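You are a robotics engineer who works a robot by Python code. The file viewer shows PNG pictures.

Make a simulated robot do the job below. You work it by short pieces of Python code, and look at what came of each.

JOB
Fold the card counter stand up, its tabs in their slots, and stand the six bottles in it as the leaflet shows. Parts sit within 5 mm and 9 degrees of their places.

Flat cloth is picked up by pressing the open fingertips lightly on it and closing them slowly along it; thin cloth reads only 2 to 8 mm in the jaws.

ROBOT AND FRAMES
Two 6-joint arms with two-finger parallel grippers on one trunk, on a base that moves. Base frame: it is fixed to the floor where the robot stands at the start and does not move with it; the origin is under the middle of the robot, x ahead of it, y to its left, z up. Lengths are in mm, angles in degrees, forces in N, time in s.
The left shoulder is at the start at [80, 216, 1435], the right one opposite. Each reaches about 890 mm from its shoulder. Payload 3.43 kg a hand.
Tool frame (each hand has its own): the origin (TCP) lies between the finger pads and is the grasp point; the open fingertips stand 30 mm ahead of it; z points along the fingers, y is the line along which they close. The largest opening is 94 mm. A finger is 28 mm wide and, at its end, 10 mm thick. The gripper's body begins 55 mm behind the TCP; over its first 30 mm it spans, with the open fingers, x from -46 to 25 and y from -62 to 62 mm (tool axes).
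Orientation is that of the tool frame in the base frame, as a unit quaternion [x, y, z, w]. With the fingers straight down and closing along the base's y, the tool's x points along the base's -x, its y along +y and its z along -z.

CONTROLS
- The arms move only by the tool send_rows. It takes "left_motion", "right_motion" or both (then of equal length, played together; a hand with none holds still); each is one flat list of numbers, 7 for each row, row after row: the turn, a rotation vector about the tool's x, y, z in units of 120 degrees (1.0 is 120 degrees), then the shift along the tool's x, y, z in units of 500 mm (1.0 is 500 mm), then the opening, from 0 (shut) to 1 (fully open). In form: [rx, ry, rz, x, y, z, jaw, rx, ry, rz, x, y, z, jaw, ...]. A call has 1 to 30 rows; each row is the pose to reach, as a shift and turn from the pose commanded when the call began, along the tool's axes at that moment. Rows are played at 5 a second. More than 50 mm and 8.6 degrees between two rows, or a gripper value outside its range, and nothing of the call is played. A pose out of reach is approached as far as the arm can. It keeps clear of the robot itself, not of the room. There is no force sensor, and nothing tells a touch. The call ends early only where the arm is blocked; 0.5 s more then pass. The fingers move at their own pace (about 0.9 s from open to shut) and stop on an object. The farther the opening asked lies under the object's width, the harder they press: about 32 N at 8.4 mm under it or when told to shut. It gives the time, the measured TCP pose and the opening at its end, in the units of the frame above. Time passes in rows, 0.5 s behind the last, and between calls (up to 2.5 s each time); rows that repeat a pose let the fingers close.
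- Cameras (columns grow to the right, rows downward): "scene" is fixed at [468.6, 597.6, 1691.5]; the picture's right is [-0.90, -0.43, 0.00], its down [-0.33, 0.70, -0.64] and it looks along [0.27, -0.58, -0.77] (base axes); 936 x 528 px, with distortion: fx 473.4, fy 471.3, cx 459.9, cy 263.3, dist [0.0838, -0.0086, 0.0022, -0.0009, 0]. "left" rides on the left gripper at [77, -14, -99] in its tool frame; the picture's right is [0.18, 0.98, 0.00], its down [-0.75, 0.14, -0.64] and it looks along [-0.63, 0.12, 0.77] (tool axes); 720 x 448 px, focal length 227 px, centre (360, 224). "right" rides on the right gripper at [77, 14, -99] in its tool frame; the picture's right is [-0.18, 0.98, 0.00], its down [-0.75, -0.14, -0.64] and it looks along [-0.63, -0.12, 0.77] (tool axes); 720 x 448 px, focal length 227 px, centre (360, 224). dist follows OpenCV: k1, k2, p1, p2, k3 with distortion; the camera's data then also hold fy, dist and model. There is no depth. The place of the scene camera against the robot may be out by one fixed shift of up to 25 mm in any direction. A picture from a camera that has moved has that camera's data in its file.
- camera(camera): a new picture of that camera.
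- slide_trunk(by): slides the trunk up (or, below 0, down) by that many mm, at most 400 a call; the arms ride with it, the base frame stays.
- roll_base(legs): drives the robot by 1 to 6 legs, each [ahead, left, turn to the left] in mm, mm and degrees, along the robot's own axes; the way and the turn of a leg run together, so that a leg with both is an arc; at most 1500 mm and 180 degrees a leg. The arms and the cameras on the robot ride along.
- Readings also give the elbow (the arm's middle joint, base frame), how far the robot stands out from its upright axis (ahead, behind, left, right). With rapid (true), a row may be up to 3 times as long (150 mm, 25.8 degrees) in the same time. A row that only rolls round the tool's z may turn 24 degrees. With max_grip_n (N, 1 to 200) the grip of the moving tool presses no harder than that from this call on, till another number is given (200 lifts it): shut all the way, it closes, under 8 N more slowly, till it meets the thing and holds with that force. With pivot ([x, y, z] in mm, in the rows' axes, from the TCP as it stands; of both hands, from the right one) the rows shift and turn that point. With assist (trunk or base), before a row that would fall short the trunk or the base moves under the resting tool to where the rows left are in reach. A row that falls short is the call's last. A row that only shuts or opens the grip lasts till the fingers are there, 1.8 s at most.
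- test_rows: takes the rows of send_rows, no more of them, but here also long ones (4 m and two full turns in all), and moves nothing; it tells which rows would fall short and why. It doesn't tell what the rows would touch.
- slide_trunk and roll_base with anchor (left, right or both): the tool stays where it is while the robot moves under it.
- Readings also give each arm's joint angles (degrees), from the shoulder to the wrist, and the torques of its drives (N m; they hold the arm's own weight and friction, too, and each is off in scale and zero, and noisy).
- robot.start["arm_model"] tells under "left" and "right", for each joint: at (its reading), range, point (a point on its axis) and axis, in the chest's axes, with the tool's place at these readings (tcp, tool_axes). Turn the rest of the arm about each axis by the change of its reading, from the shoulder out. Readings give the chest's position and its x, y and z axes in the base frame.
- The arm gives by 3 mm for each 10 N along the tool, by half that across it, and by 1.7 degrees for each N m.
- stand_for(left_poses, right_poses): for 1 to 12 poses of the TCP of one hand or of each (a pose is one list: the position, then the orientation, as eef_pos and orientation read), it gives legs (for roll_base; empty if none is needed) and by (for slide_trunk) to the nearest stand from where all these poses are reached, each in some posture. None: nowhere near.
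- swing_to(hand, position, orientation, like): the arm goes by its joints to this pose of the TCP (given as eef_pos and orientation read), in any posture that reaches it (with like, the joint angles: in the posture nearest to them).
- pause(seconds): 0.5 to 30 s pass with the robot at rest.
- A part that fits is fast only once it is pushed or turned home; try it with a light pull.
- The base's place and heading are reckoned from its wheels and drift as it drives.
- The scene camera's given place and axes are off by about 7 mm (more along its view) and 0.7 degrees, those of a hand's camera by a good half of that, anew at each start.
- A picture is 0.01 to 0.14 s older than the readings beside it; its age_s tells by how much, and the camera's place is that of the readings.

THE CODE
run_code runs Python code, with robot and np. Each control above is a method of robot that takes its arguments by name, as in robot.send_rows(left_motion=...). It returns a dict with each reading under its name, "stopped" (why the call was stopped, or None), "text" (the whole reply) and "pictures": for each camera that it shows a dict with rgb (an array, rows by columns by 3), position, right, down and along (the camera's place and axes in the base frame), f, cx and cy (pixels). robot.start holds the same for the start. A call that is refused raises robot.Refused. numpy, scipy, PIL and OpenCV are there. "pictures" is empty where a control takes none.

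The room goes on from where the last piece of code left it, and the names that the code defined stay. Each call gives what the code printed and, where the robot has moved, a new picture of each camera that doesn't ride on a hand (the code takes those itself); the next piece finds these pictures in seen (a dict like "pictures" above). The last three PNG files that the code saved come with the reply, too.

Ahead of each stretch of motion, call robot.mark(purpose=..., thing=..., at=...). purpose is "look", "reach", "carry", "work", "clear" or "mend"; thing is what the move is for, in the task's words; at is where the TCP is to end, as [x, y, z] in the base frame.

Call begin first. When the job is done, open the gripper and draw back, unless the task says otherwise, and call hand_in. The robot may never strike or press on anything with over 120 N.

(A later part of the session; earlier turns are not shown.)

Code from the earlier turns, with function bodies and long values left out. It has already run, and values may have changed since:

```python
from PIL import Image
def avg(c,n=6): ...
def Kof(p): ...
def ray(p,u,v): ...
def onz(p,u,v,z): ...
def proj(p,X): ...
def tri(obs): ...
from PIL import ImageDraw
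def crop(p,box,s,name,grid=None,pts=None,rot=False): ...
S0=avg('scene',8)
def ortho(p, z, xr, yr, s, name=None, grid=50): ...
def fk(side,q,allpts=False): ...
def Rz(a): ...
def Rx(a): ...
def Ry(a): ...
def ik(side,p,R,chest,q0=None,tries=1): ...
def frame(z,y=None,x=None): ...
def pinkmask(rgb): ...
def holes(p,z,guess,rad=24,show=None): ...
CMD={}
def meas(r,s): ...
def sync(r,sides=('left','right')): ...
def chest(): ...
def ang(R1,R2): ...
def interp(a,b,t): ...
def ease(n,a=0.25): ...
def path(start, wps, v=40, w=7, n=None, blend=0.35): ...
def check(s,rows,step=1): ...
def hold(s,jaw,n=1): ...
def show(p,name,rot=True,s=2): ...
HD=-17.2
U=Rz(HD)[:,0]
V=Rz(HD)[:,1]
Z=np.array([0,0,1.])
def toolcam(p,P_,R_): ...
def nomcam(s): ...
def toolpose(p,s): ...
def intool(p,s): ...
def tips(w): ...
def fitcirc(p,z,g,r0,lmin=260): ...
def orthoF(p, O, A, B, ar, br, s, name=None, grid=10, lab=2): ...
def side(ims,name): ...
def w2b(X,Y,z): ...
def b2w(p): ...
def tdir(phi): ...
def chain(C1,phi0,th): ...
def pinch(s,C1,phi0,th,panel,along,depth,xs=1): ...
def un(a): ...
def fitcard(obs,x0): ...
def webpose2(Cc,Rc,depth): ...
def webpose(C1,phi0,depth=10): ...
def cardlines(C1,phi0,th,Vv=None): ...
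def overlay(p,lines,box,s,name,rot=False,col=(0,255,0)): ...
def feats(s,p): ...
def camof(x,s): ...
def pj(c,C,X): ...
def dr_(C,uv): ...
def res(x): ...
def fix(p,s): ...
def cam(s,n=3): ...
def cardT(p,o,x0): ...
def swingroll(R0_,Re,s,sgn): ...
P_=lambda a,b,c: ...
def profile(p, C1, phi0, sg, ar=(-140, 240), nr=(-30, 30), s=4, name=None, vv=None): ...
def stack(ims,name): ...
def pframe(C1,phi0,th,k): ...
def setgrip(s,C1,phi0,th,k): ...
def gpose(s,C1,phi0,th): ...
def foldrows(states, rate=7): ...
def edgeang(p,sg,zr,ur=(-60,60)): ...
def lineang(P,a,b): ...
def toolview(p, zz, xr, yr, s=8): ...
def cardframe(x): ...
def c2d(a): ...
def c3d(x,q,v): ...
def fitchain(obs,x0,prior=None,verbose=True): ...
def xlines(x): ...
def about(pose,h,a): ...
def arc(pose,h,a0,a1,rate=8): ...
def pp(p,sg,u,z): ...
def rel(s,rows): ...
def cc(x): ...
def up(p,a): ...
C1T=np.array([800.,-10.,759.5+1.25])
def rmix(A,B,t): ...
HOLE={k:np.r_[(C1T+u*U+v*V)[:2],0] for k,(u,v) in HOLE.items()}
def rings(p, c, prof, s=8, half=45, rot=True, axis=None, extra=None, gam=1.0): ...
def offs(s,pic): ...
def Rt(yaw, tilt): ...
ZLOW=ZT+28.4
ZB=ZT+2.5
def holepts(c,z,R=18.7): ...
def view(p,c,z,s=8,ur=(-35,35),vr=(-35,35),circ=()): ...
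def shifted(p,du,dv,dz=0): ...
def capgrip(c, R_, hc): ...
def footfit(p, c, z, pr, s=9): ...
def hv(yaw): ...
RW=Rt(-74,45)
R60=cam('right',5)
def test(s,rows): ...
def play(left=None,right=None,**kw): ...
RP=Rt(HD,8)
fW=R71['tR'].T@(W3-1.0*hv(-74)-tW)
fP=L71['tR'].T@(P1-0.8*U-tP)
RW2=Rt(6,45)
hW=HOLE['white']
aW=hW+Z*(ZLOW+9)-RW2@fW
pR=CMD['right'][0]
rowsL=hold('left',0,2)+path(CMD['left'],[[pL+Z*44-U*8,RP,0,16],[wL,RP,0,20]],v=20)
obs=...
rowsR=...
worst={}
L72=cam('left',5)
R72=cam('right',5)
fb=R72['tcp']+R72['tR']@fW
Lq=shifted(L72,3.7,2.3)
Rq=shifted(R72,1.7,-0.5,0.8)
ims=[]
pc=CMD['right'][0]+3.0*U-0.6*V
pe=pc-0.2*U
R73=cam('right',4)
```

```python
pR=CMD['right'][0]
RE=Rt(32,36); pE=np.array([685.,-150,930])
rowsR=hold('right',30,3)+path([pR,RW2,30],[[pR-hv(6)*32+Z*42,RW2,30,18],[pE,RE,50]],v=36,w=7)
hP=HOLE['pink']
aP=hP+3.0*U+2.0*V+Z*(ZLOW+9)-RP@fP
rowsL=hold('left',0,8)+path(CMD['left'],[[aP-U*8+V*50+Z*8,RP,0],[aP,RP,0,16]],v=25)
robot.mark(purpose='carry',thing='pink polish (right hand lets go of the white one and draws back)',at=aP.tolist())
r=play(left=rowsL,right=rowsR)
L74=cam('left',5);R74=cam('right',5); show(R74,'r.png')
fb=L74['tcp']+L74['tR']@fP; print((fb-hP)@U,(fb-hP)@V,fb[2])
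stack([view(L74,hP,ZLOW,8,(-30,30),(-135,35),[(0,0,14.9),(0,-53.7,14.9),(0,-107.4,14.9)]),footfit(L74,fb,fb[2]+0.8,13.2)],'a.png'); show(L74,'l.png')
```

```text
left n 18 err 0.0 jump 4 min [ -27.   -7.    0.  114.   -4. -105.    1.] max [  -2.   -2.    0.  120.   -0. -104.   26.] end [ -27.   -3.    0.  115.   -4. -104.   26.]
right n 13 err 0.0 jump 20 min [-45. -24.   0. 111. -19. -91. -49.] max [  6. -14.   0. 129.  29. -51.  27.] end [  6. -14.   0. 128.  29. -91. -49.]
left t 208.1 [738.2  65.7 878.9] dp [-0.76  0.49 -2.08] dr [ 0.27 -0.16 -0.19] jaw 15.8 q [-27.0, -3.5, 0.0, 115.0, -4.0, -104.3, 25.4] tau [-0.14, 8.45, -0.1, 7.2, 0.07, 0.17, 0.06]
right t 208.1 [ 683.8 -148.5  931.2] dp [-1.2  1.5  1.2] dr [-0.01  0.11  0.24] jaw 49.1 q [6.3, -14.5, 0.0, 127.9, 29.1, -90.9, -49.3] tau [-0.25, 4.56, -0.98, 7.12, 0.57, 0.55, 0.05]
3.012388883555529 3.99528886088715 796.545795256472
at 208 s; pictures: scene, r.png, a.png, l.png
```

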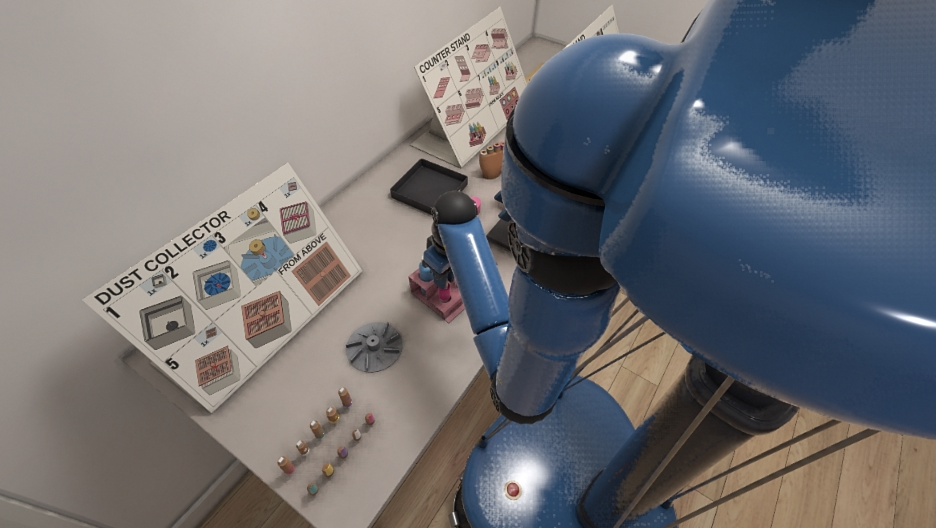

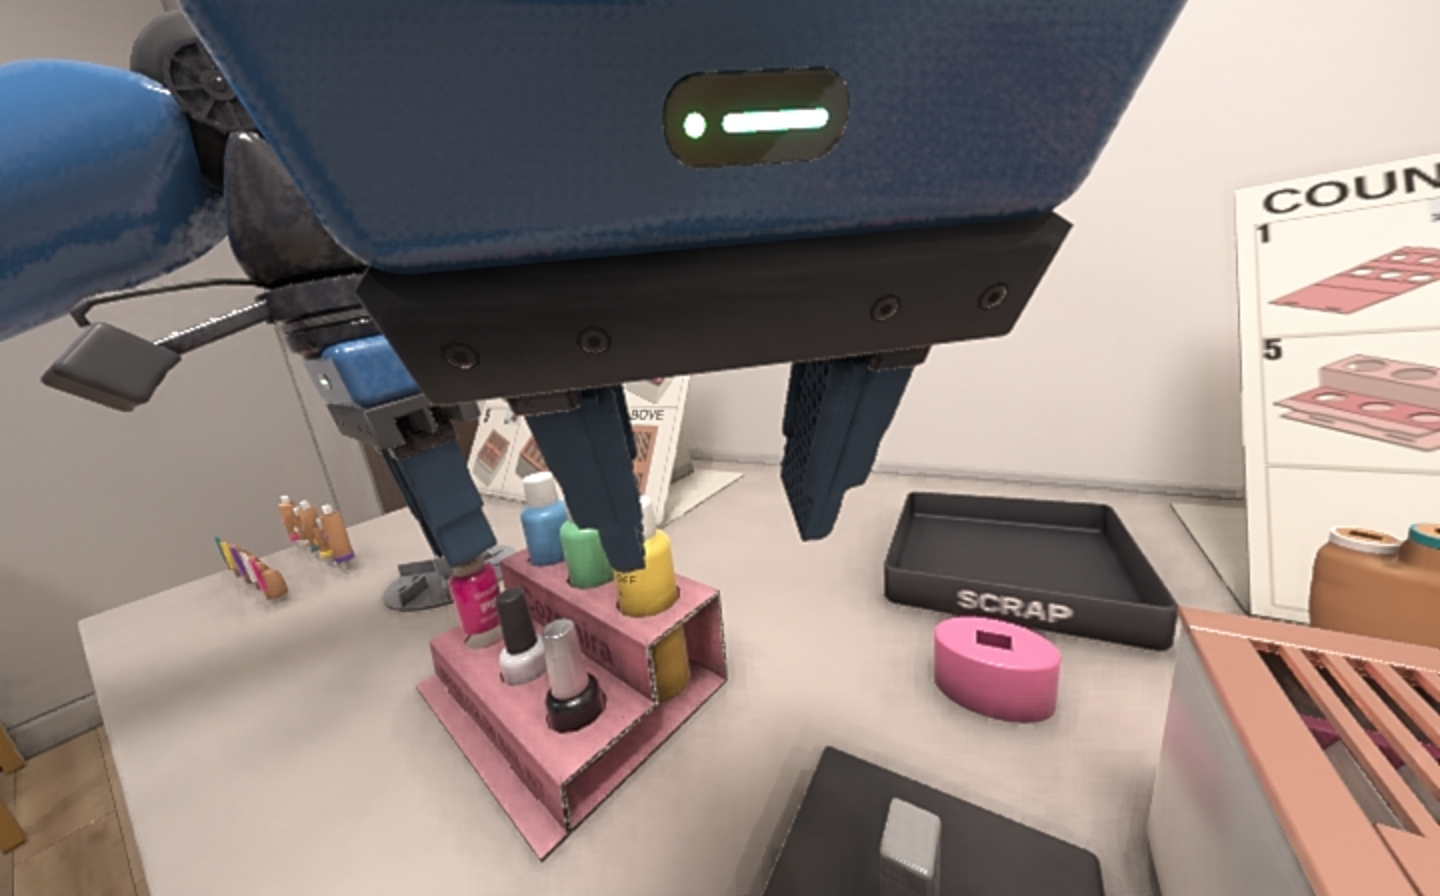

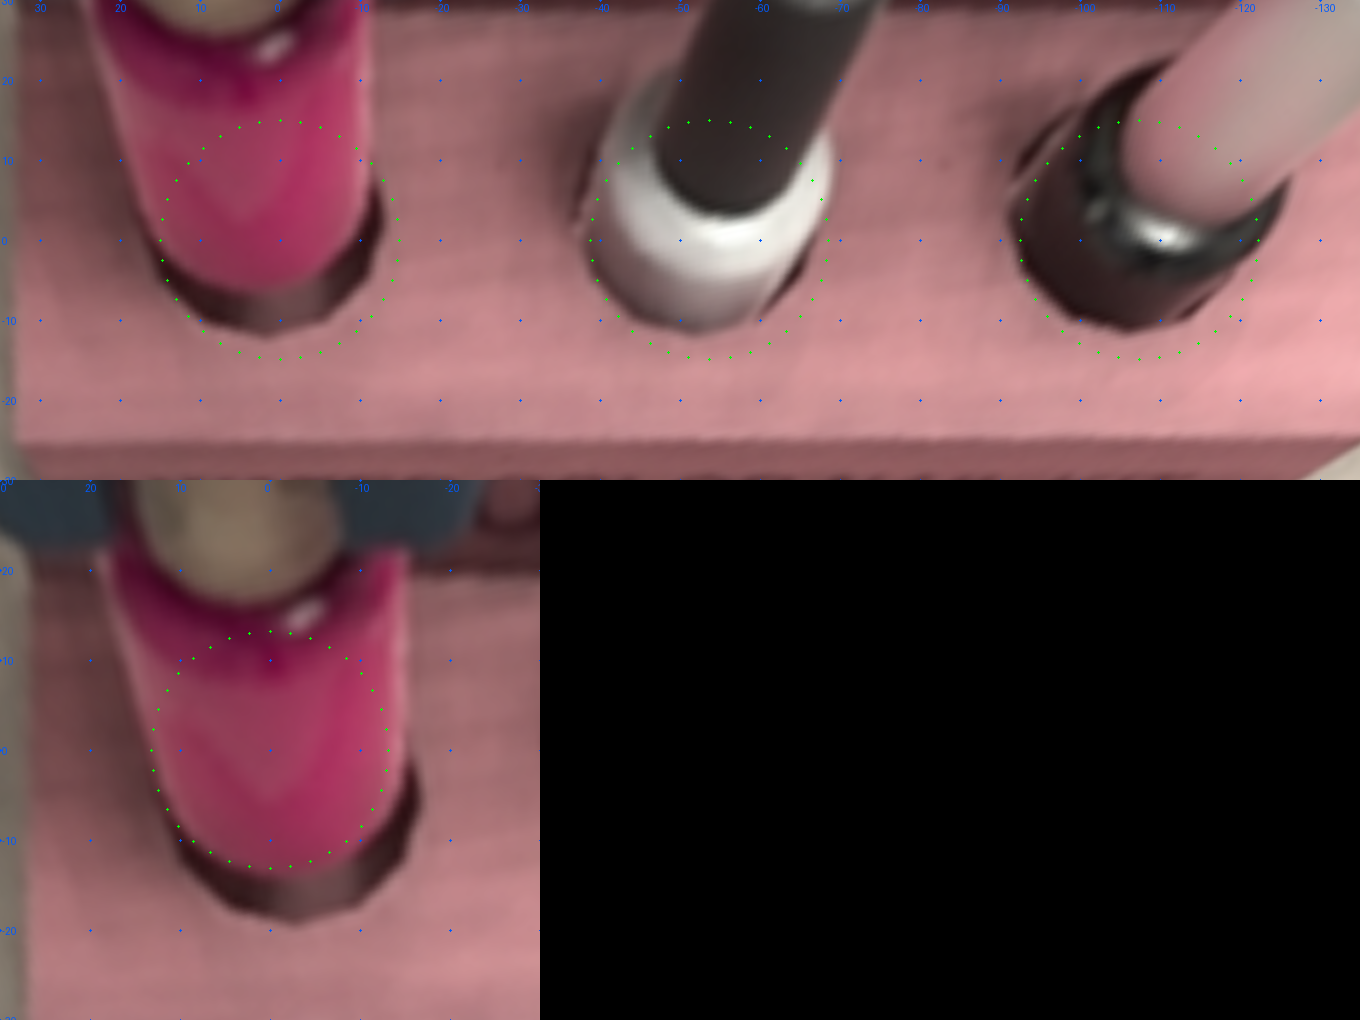

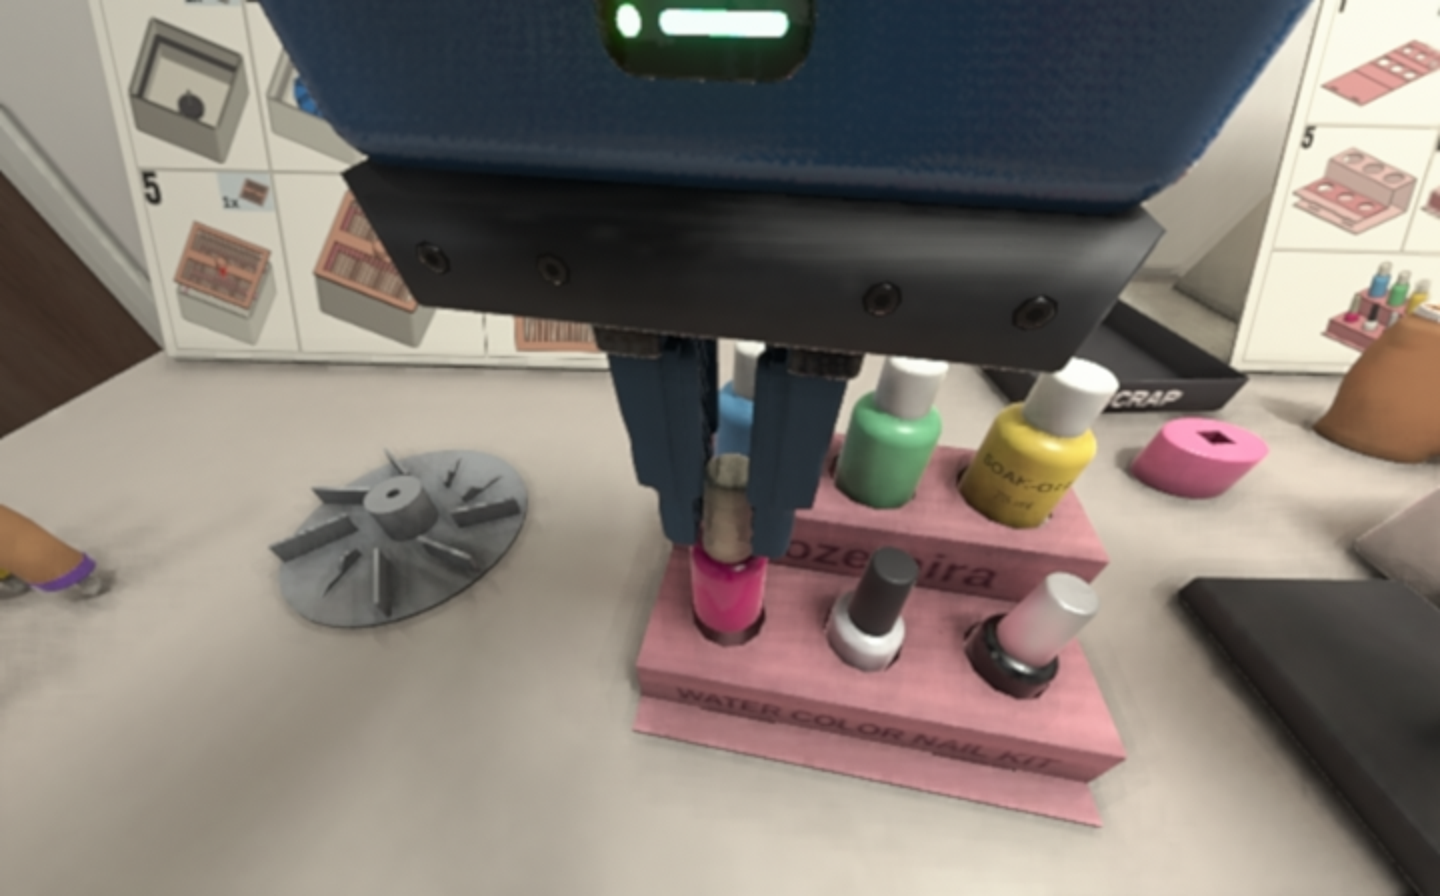

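```python
pc=CMD['left'][0]+0.1*U-0.8*V; pe=pc-0.2*U; pe[2]=846.4
robot.mark(purpose='carry',thing='pink polish',at=pe.tolist())
r=play(left=path(CMD['left'],[[pc-Z*4,RP,0,5],[pc-Z*14,RP,0,5],[pe+Z*6,RP,0,10],[pe,RP,0,4]],v=10))
if abs(r['left_eef_pos'][2]-pe[2])<3.0:
    RF=Rt(HD-12,24); pF=w2b(375,175,935)
    rowsL=hold('left',30,3)+path([pe,RP,30],[[pe+Z*40-U*8,RP,30,16],[pF,RF,70]],v=32,w=6)
    robot.mark(purpose='clear',thing='pink polish',at=pF.tolist())
    r=play(left=rowsL)
L75=cam('left',8);R75=cam('right',8); show(L75,'l.png'); crop(R75,(330,0,530,220),5,'r.png',rot=True)
profile(R75,C1T-2*V+1.0*U,0,-1,ar=(-130,12),nr=(-8,72),s=9,name='a.png',vv=-84.5)
```

```text
left n 8 err 0.0 jump 2 min [ -27.   -4.    0.  110.   -4. -104.   26.] max [-27.  -3.   0. 115.  -4. -98.  26.] end [-27.  -4.   0. 110.  -4. -98.  26.]
left t 209.9 [738.8  65.6 846.1] dp [ 0.17  1.12 -0.3 ] dr [ 0.38 -0.18 -0.07] jaw 15.8 q [-27.1, -4.5, 0.0, 109.8, -4.0, -98.2, 25.9] tau [-0.43, 7.07, 0.08, 6.12, -0.09, 0.08, 0.08]
left n 12 err 0.0 jump 8 min [ -27.  -19.    0.  110.   -4. -104.   -6.] max [ -6.  -4.   0. 136.   3. -93.  26.] end [ -6. -19.   0. 136.   3. -93.  -6.]
left t 213.6 [749.2 173.2 933.6] dp [-1.08 -0.68 -1.4 ] dr [ 0.43 -0.45 -0.05] jaw 73.5 q [-6.3, -19.4, 0.0, 136.2, 2.0, -92.6, -5.5] tau [0.18, 2.49, -0.18, 7.07, 0.21, 0.48, 0.04]
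at 214 s; pictures: scene, l.png, r.png, a.png
```

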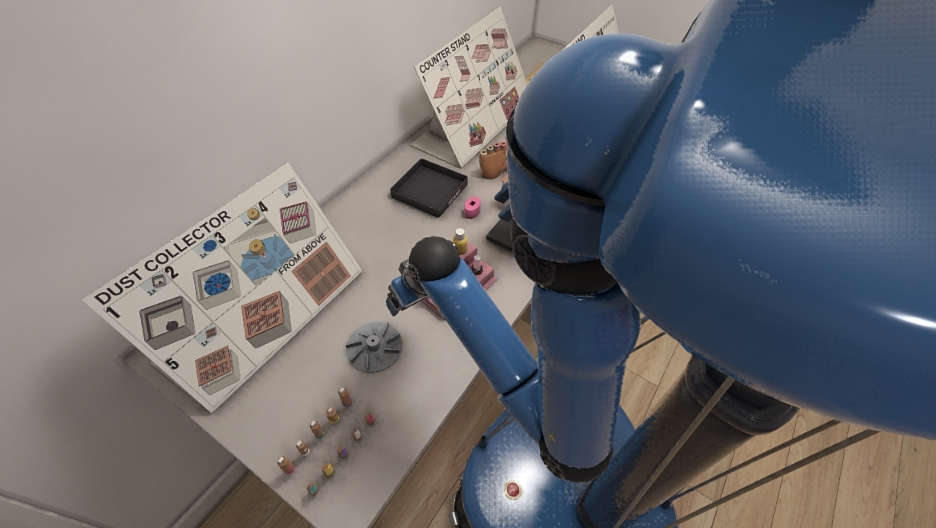

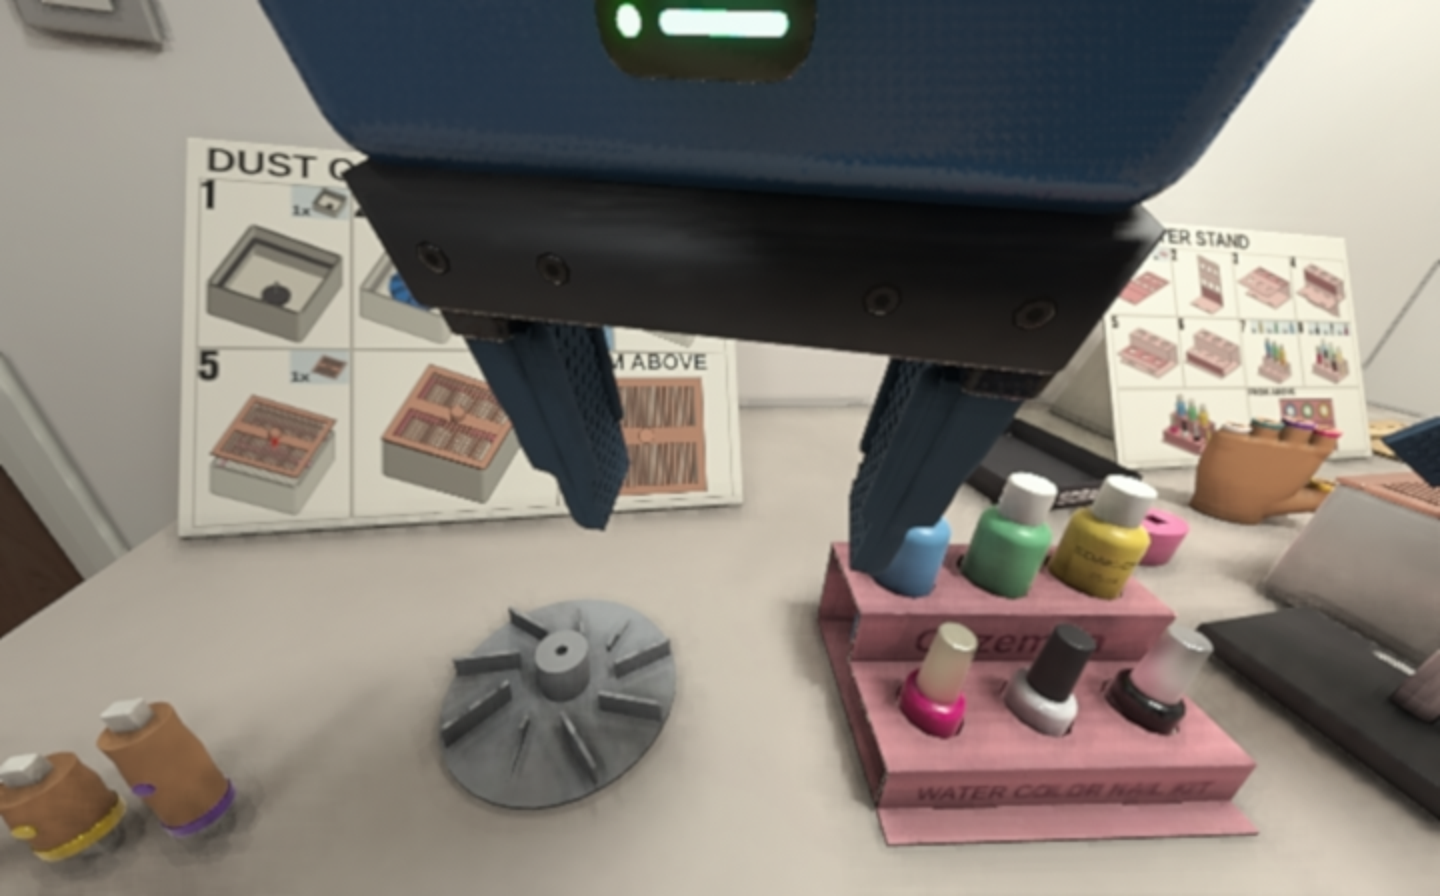

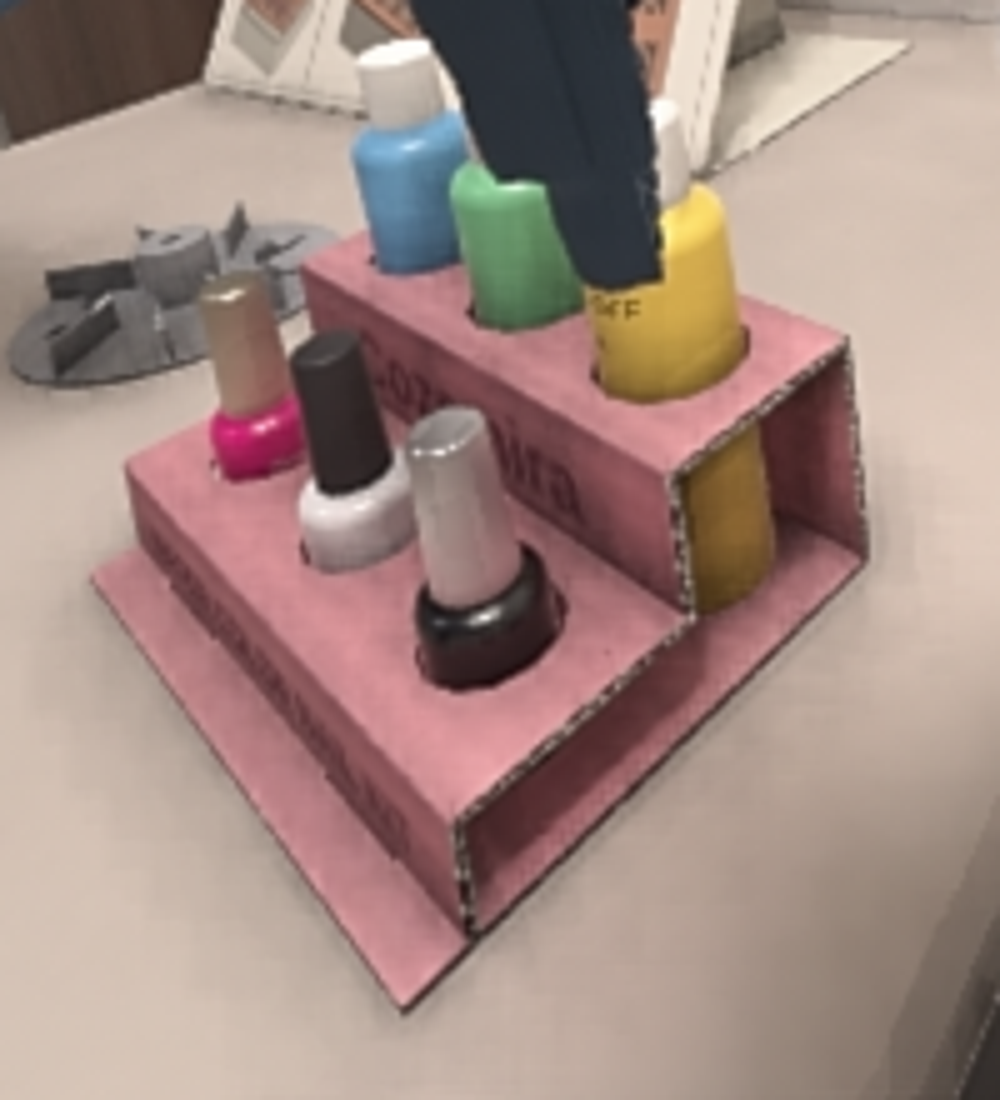

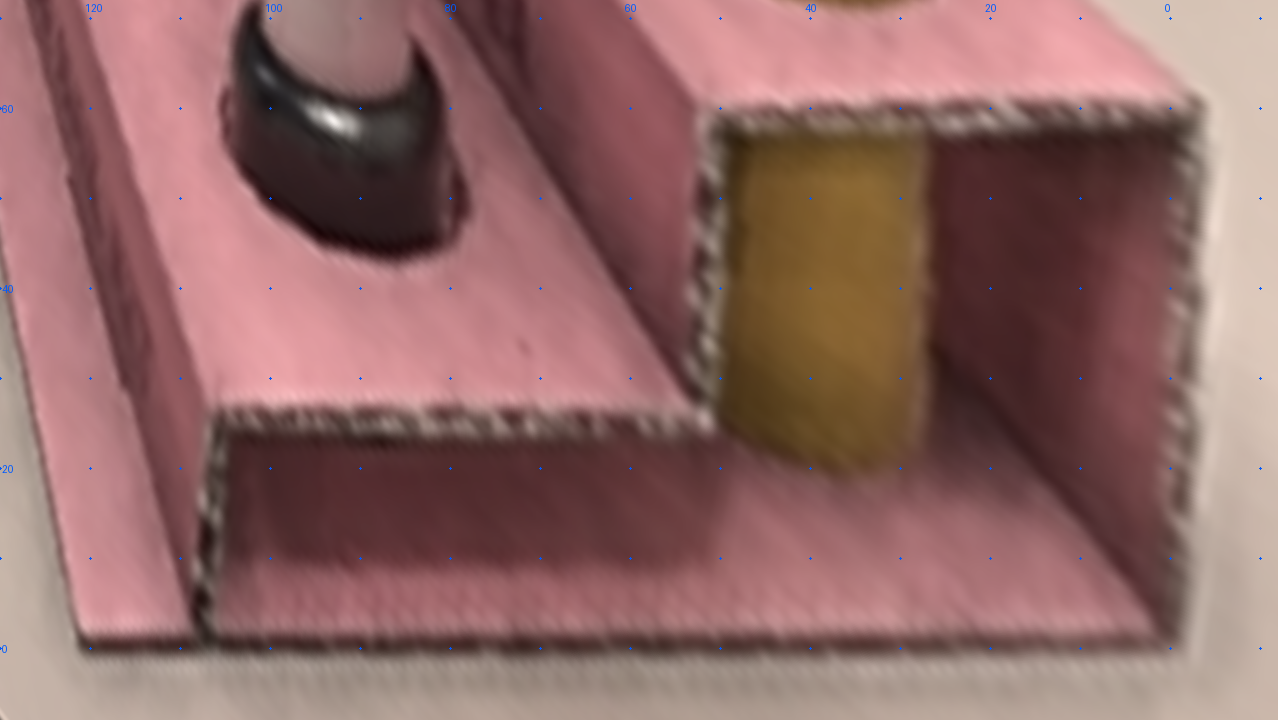

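```python
def allrings(p,box,s):
    x0,y0,x1,y1=box; a=Image.fromarray(p['rgb']).crop(box).resize(((x1-x0)*s,(y1-y0)*s),Image.BICUBIC); d=ImageDraw.Draw(a); th=np.radians(np.arange(0,360,12))
    for k,h in HOLE.items():
        pr=[(101,10.5),(120,10)] if k in('blue','green','yellow') else [(39.5,8.5),(73,7.2)]
        for hh,rr_ in pr:
            for u,v in proj(p,h+Z*(ZB+hh)+rr_*(np.outer(np.cos(th),U)+np.outer(np.sin(th),V))):
                X,Y=(u-x0+.5)*s,(v-y0+.5)*s; d.ellipse([X-1,Y-1,X+1,Y+1],fill=(255,0,0))
    return a.rotate(180)
side([allrings(shifted(L75,2.0,2.5),(80,15,320,225),4),allrings(shifted(R75,1.0,0),(345,10,520,220),4)],'a.png')
Sf=avg('scene')
side([Image.fromarray(x['rgb']).crop((60,0,600,528)).resize((810,792),Image.LANCZOS) for x in (S0,Sf)],'b.png')
crop(R60,(275,140,490,250),6,'c.png',rot=True)
```

```text
at 214 s; pictures: a.png, b.png, c.png
```

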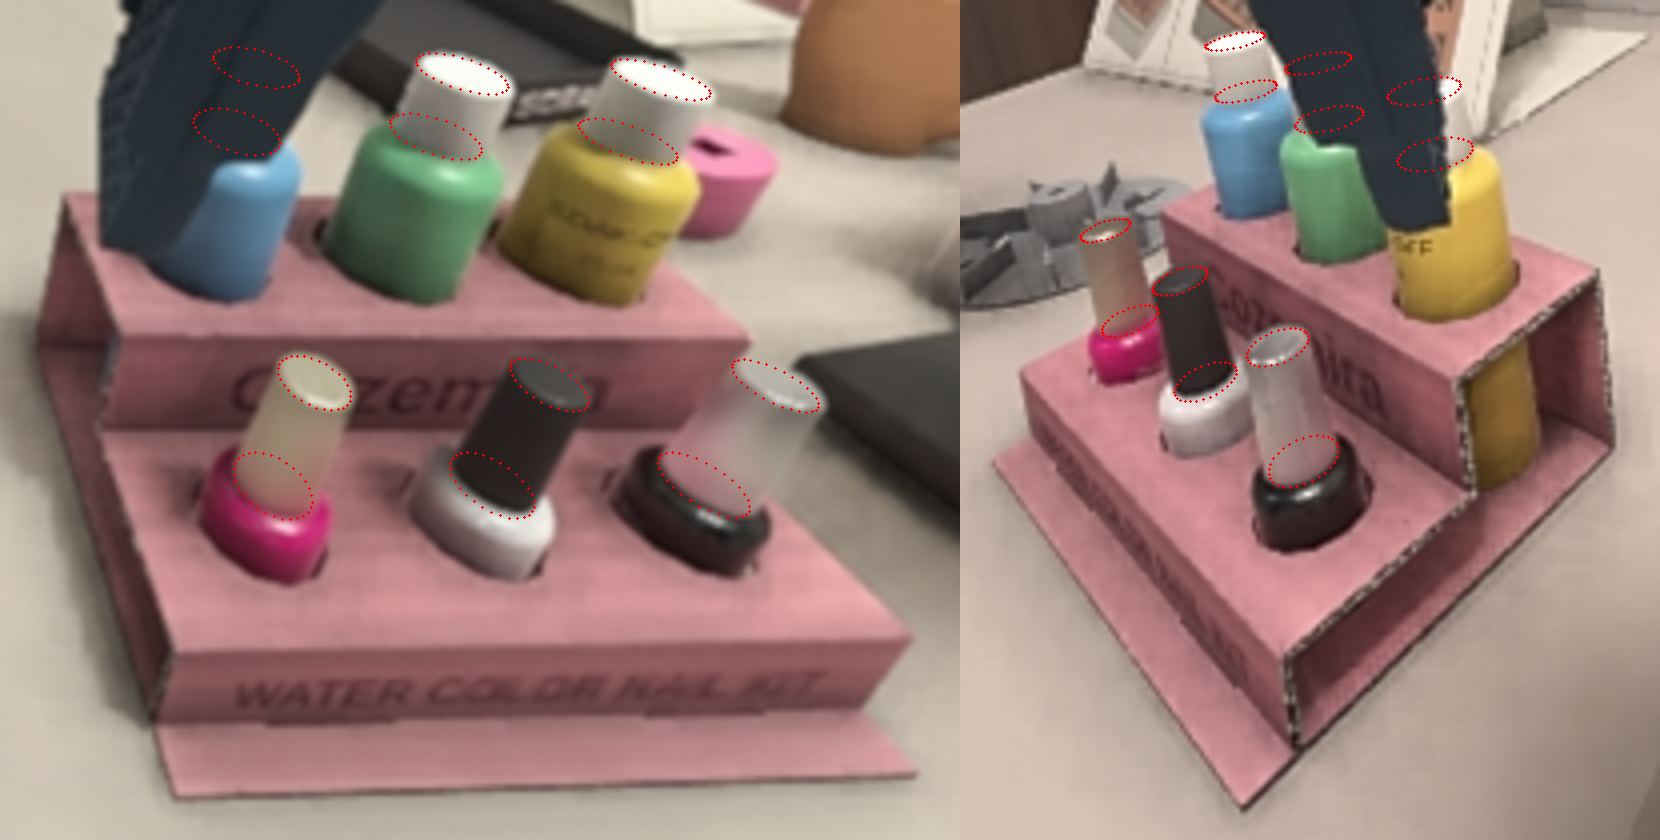

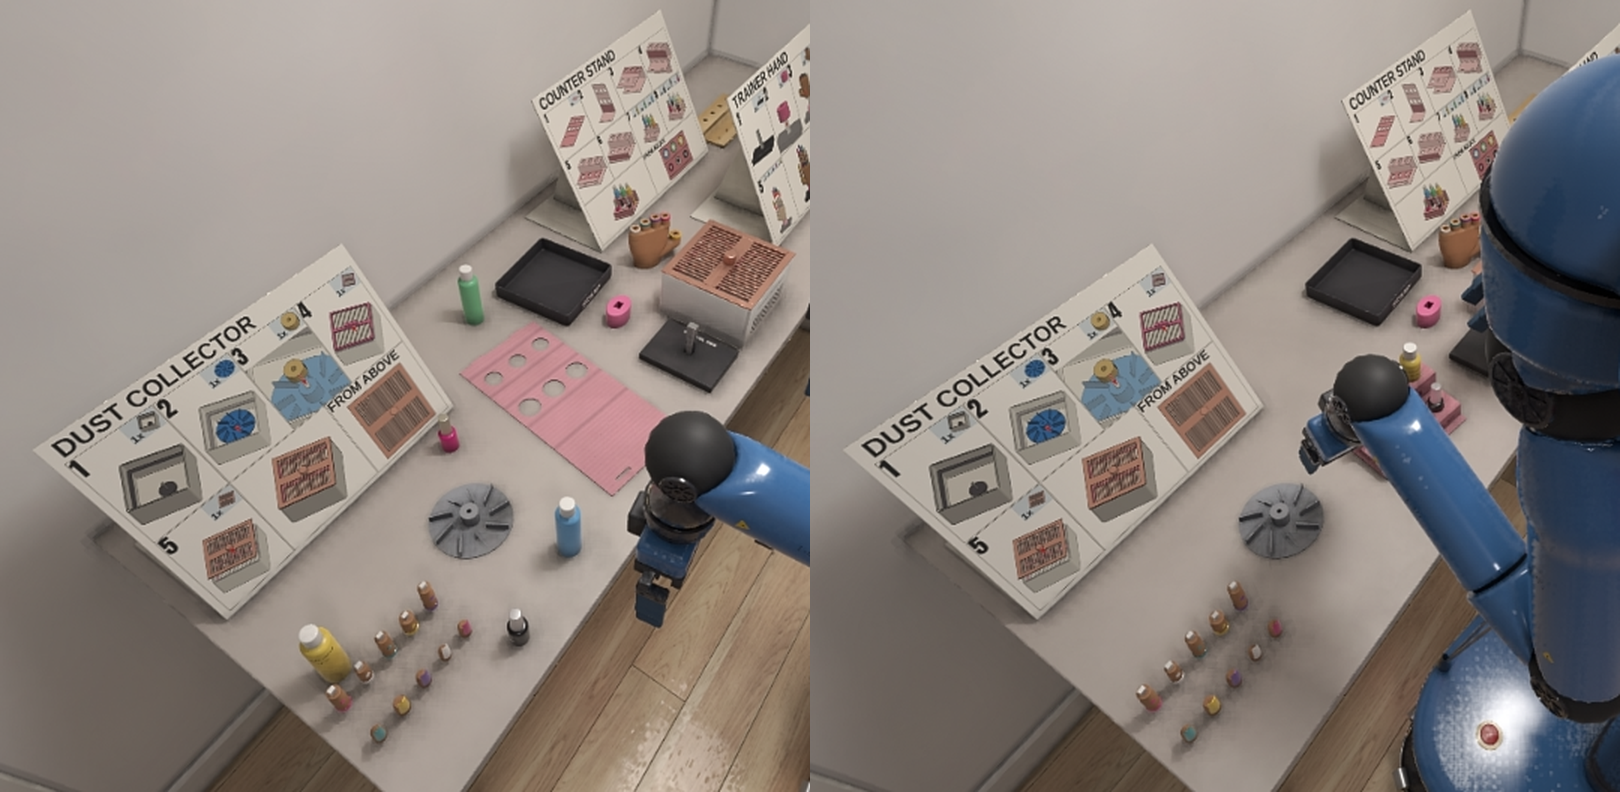

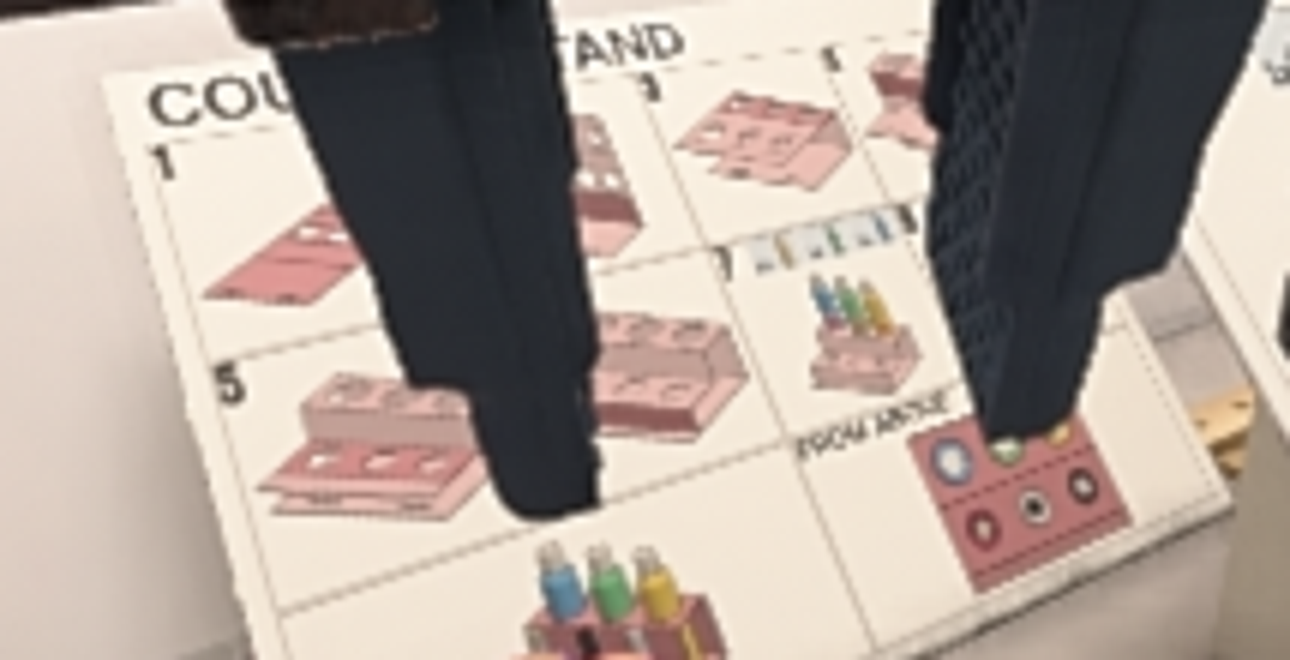

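Request:
hand_in()

```text
Handed in.
```

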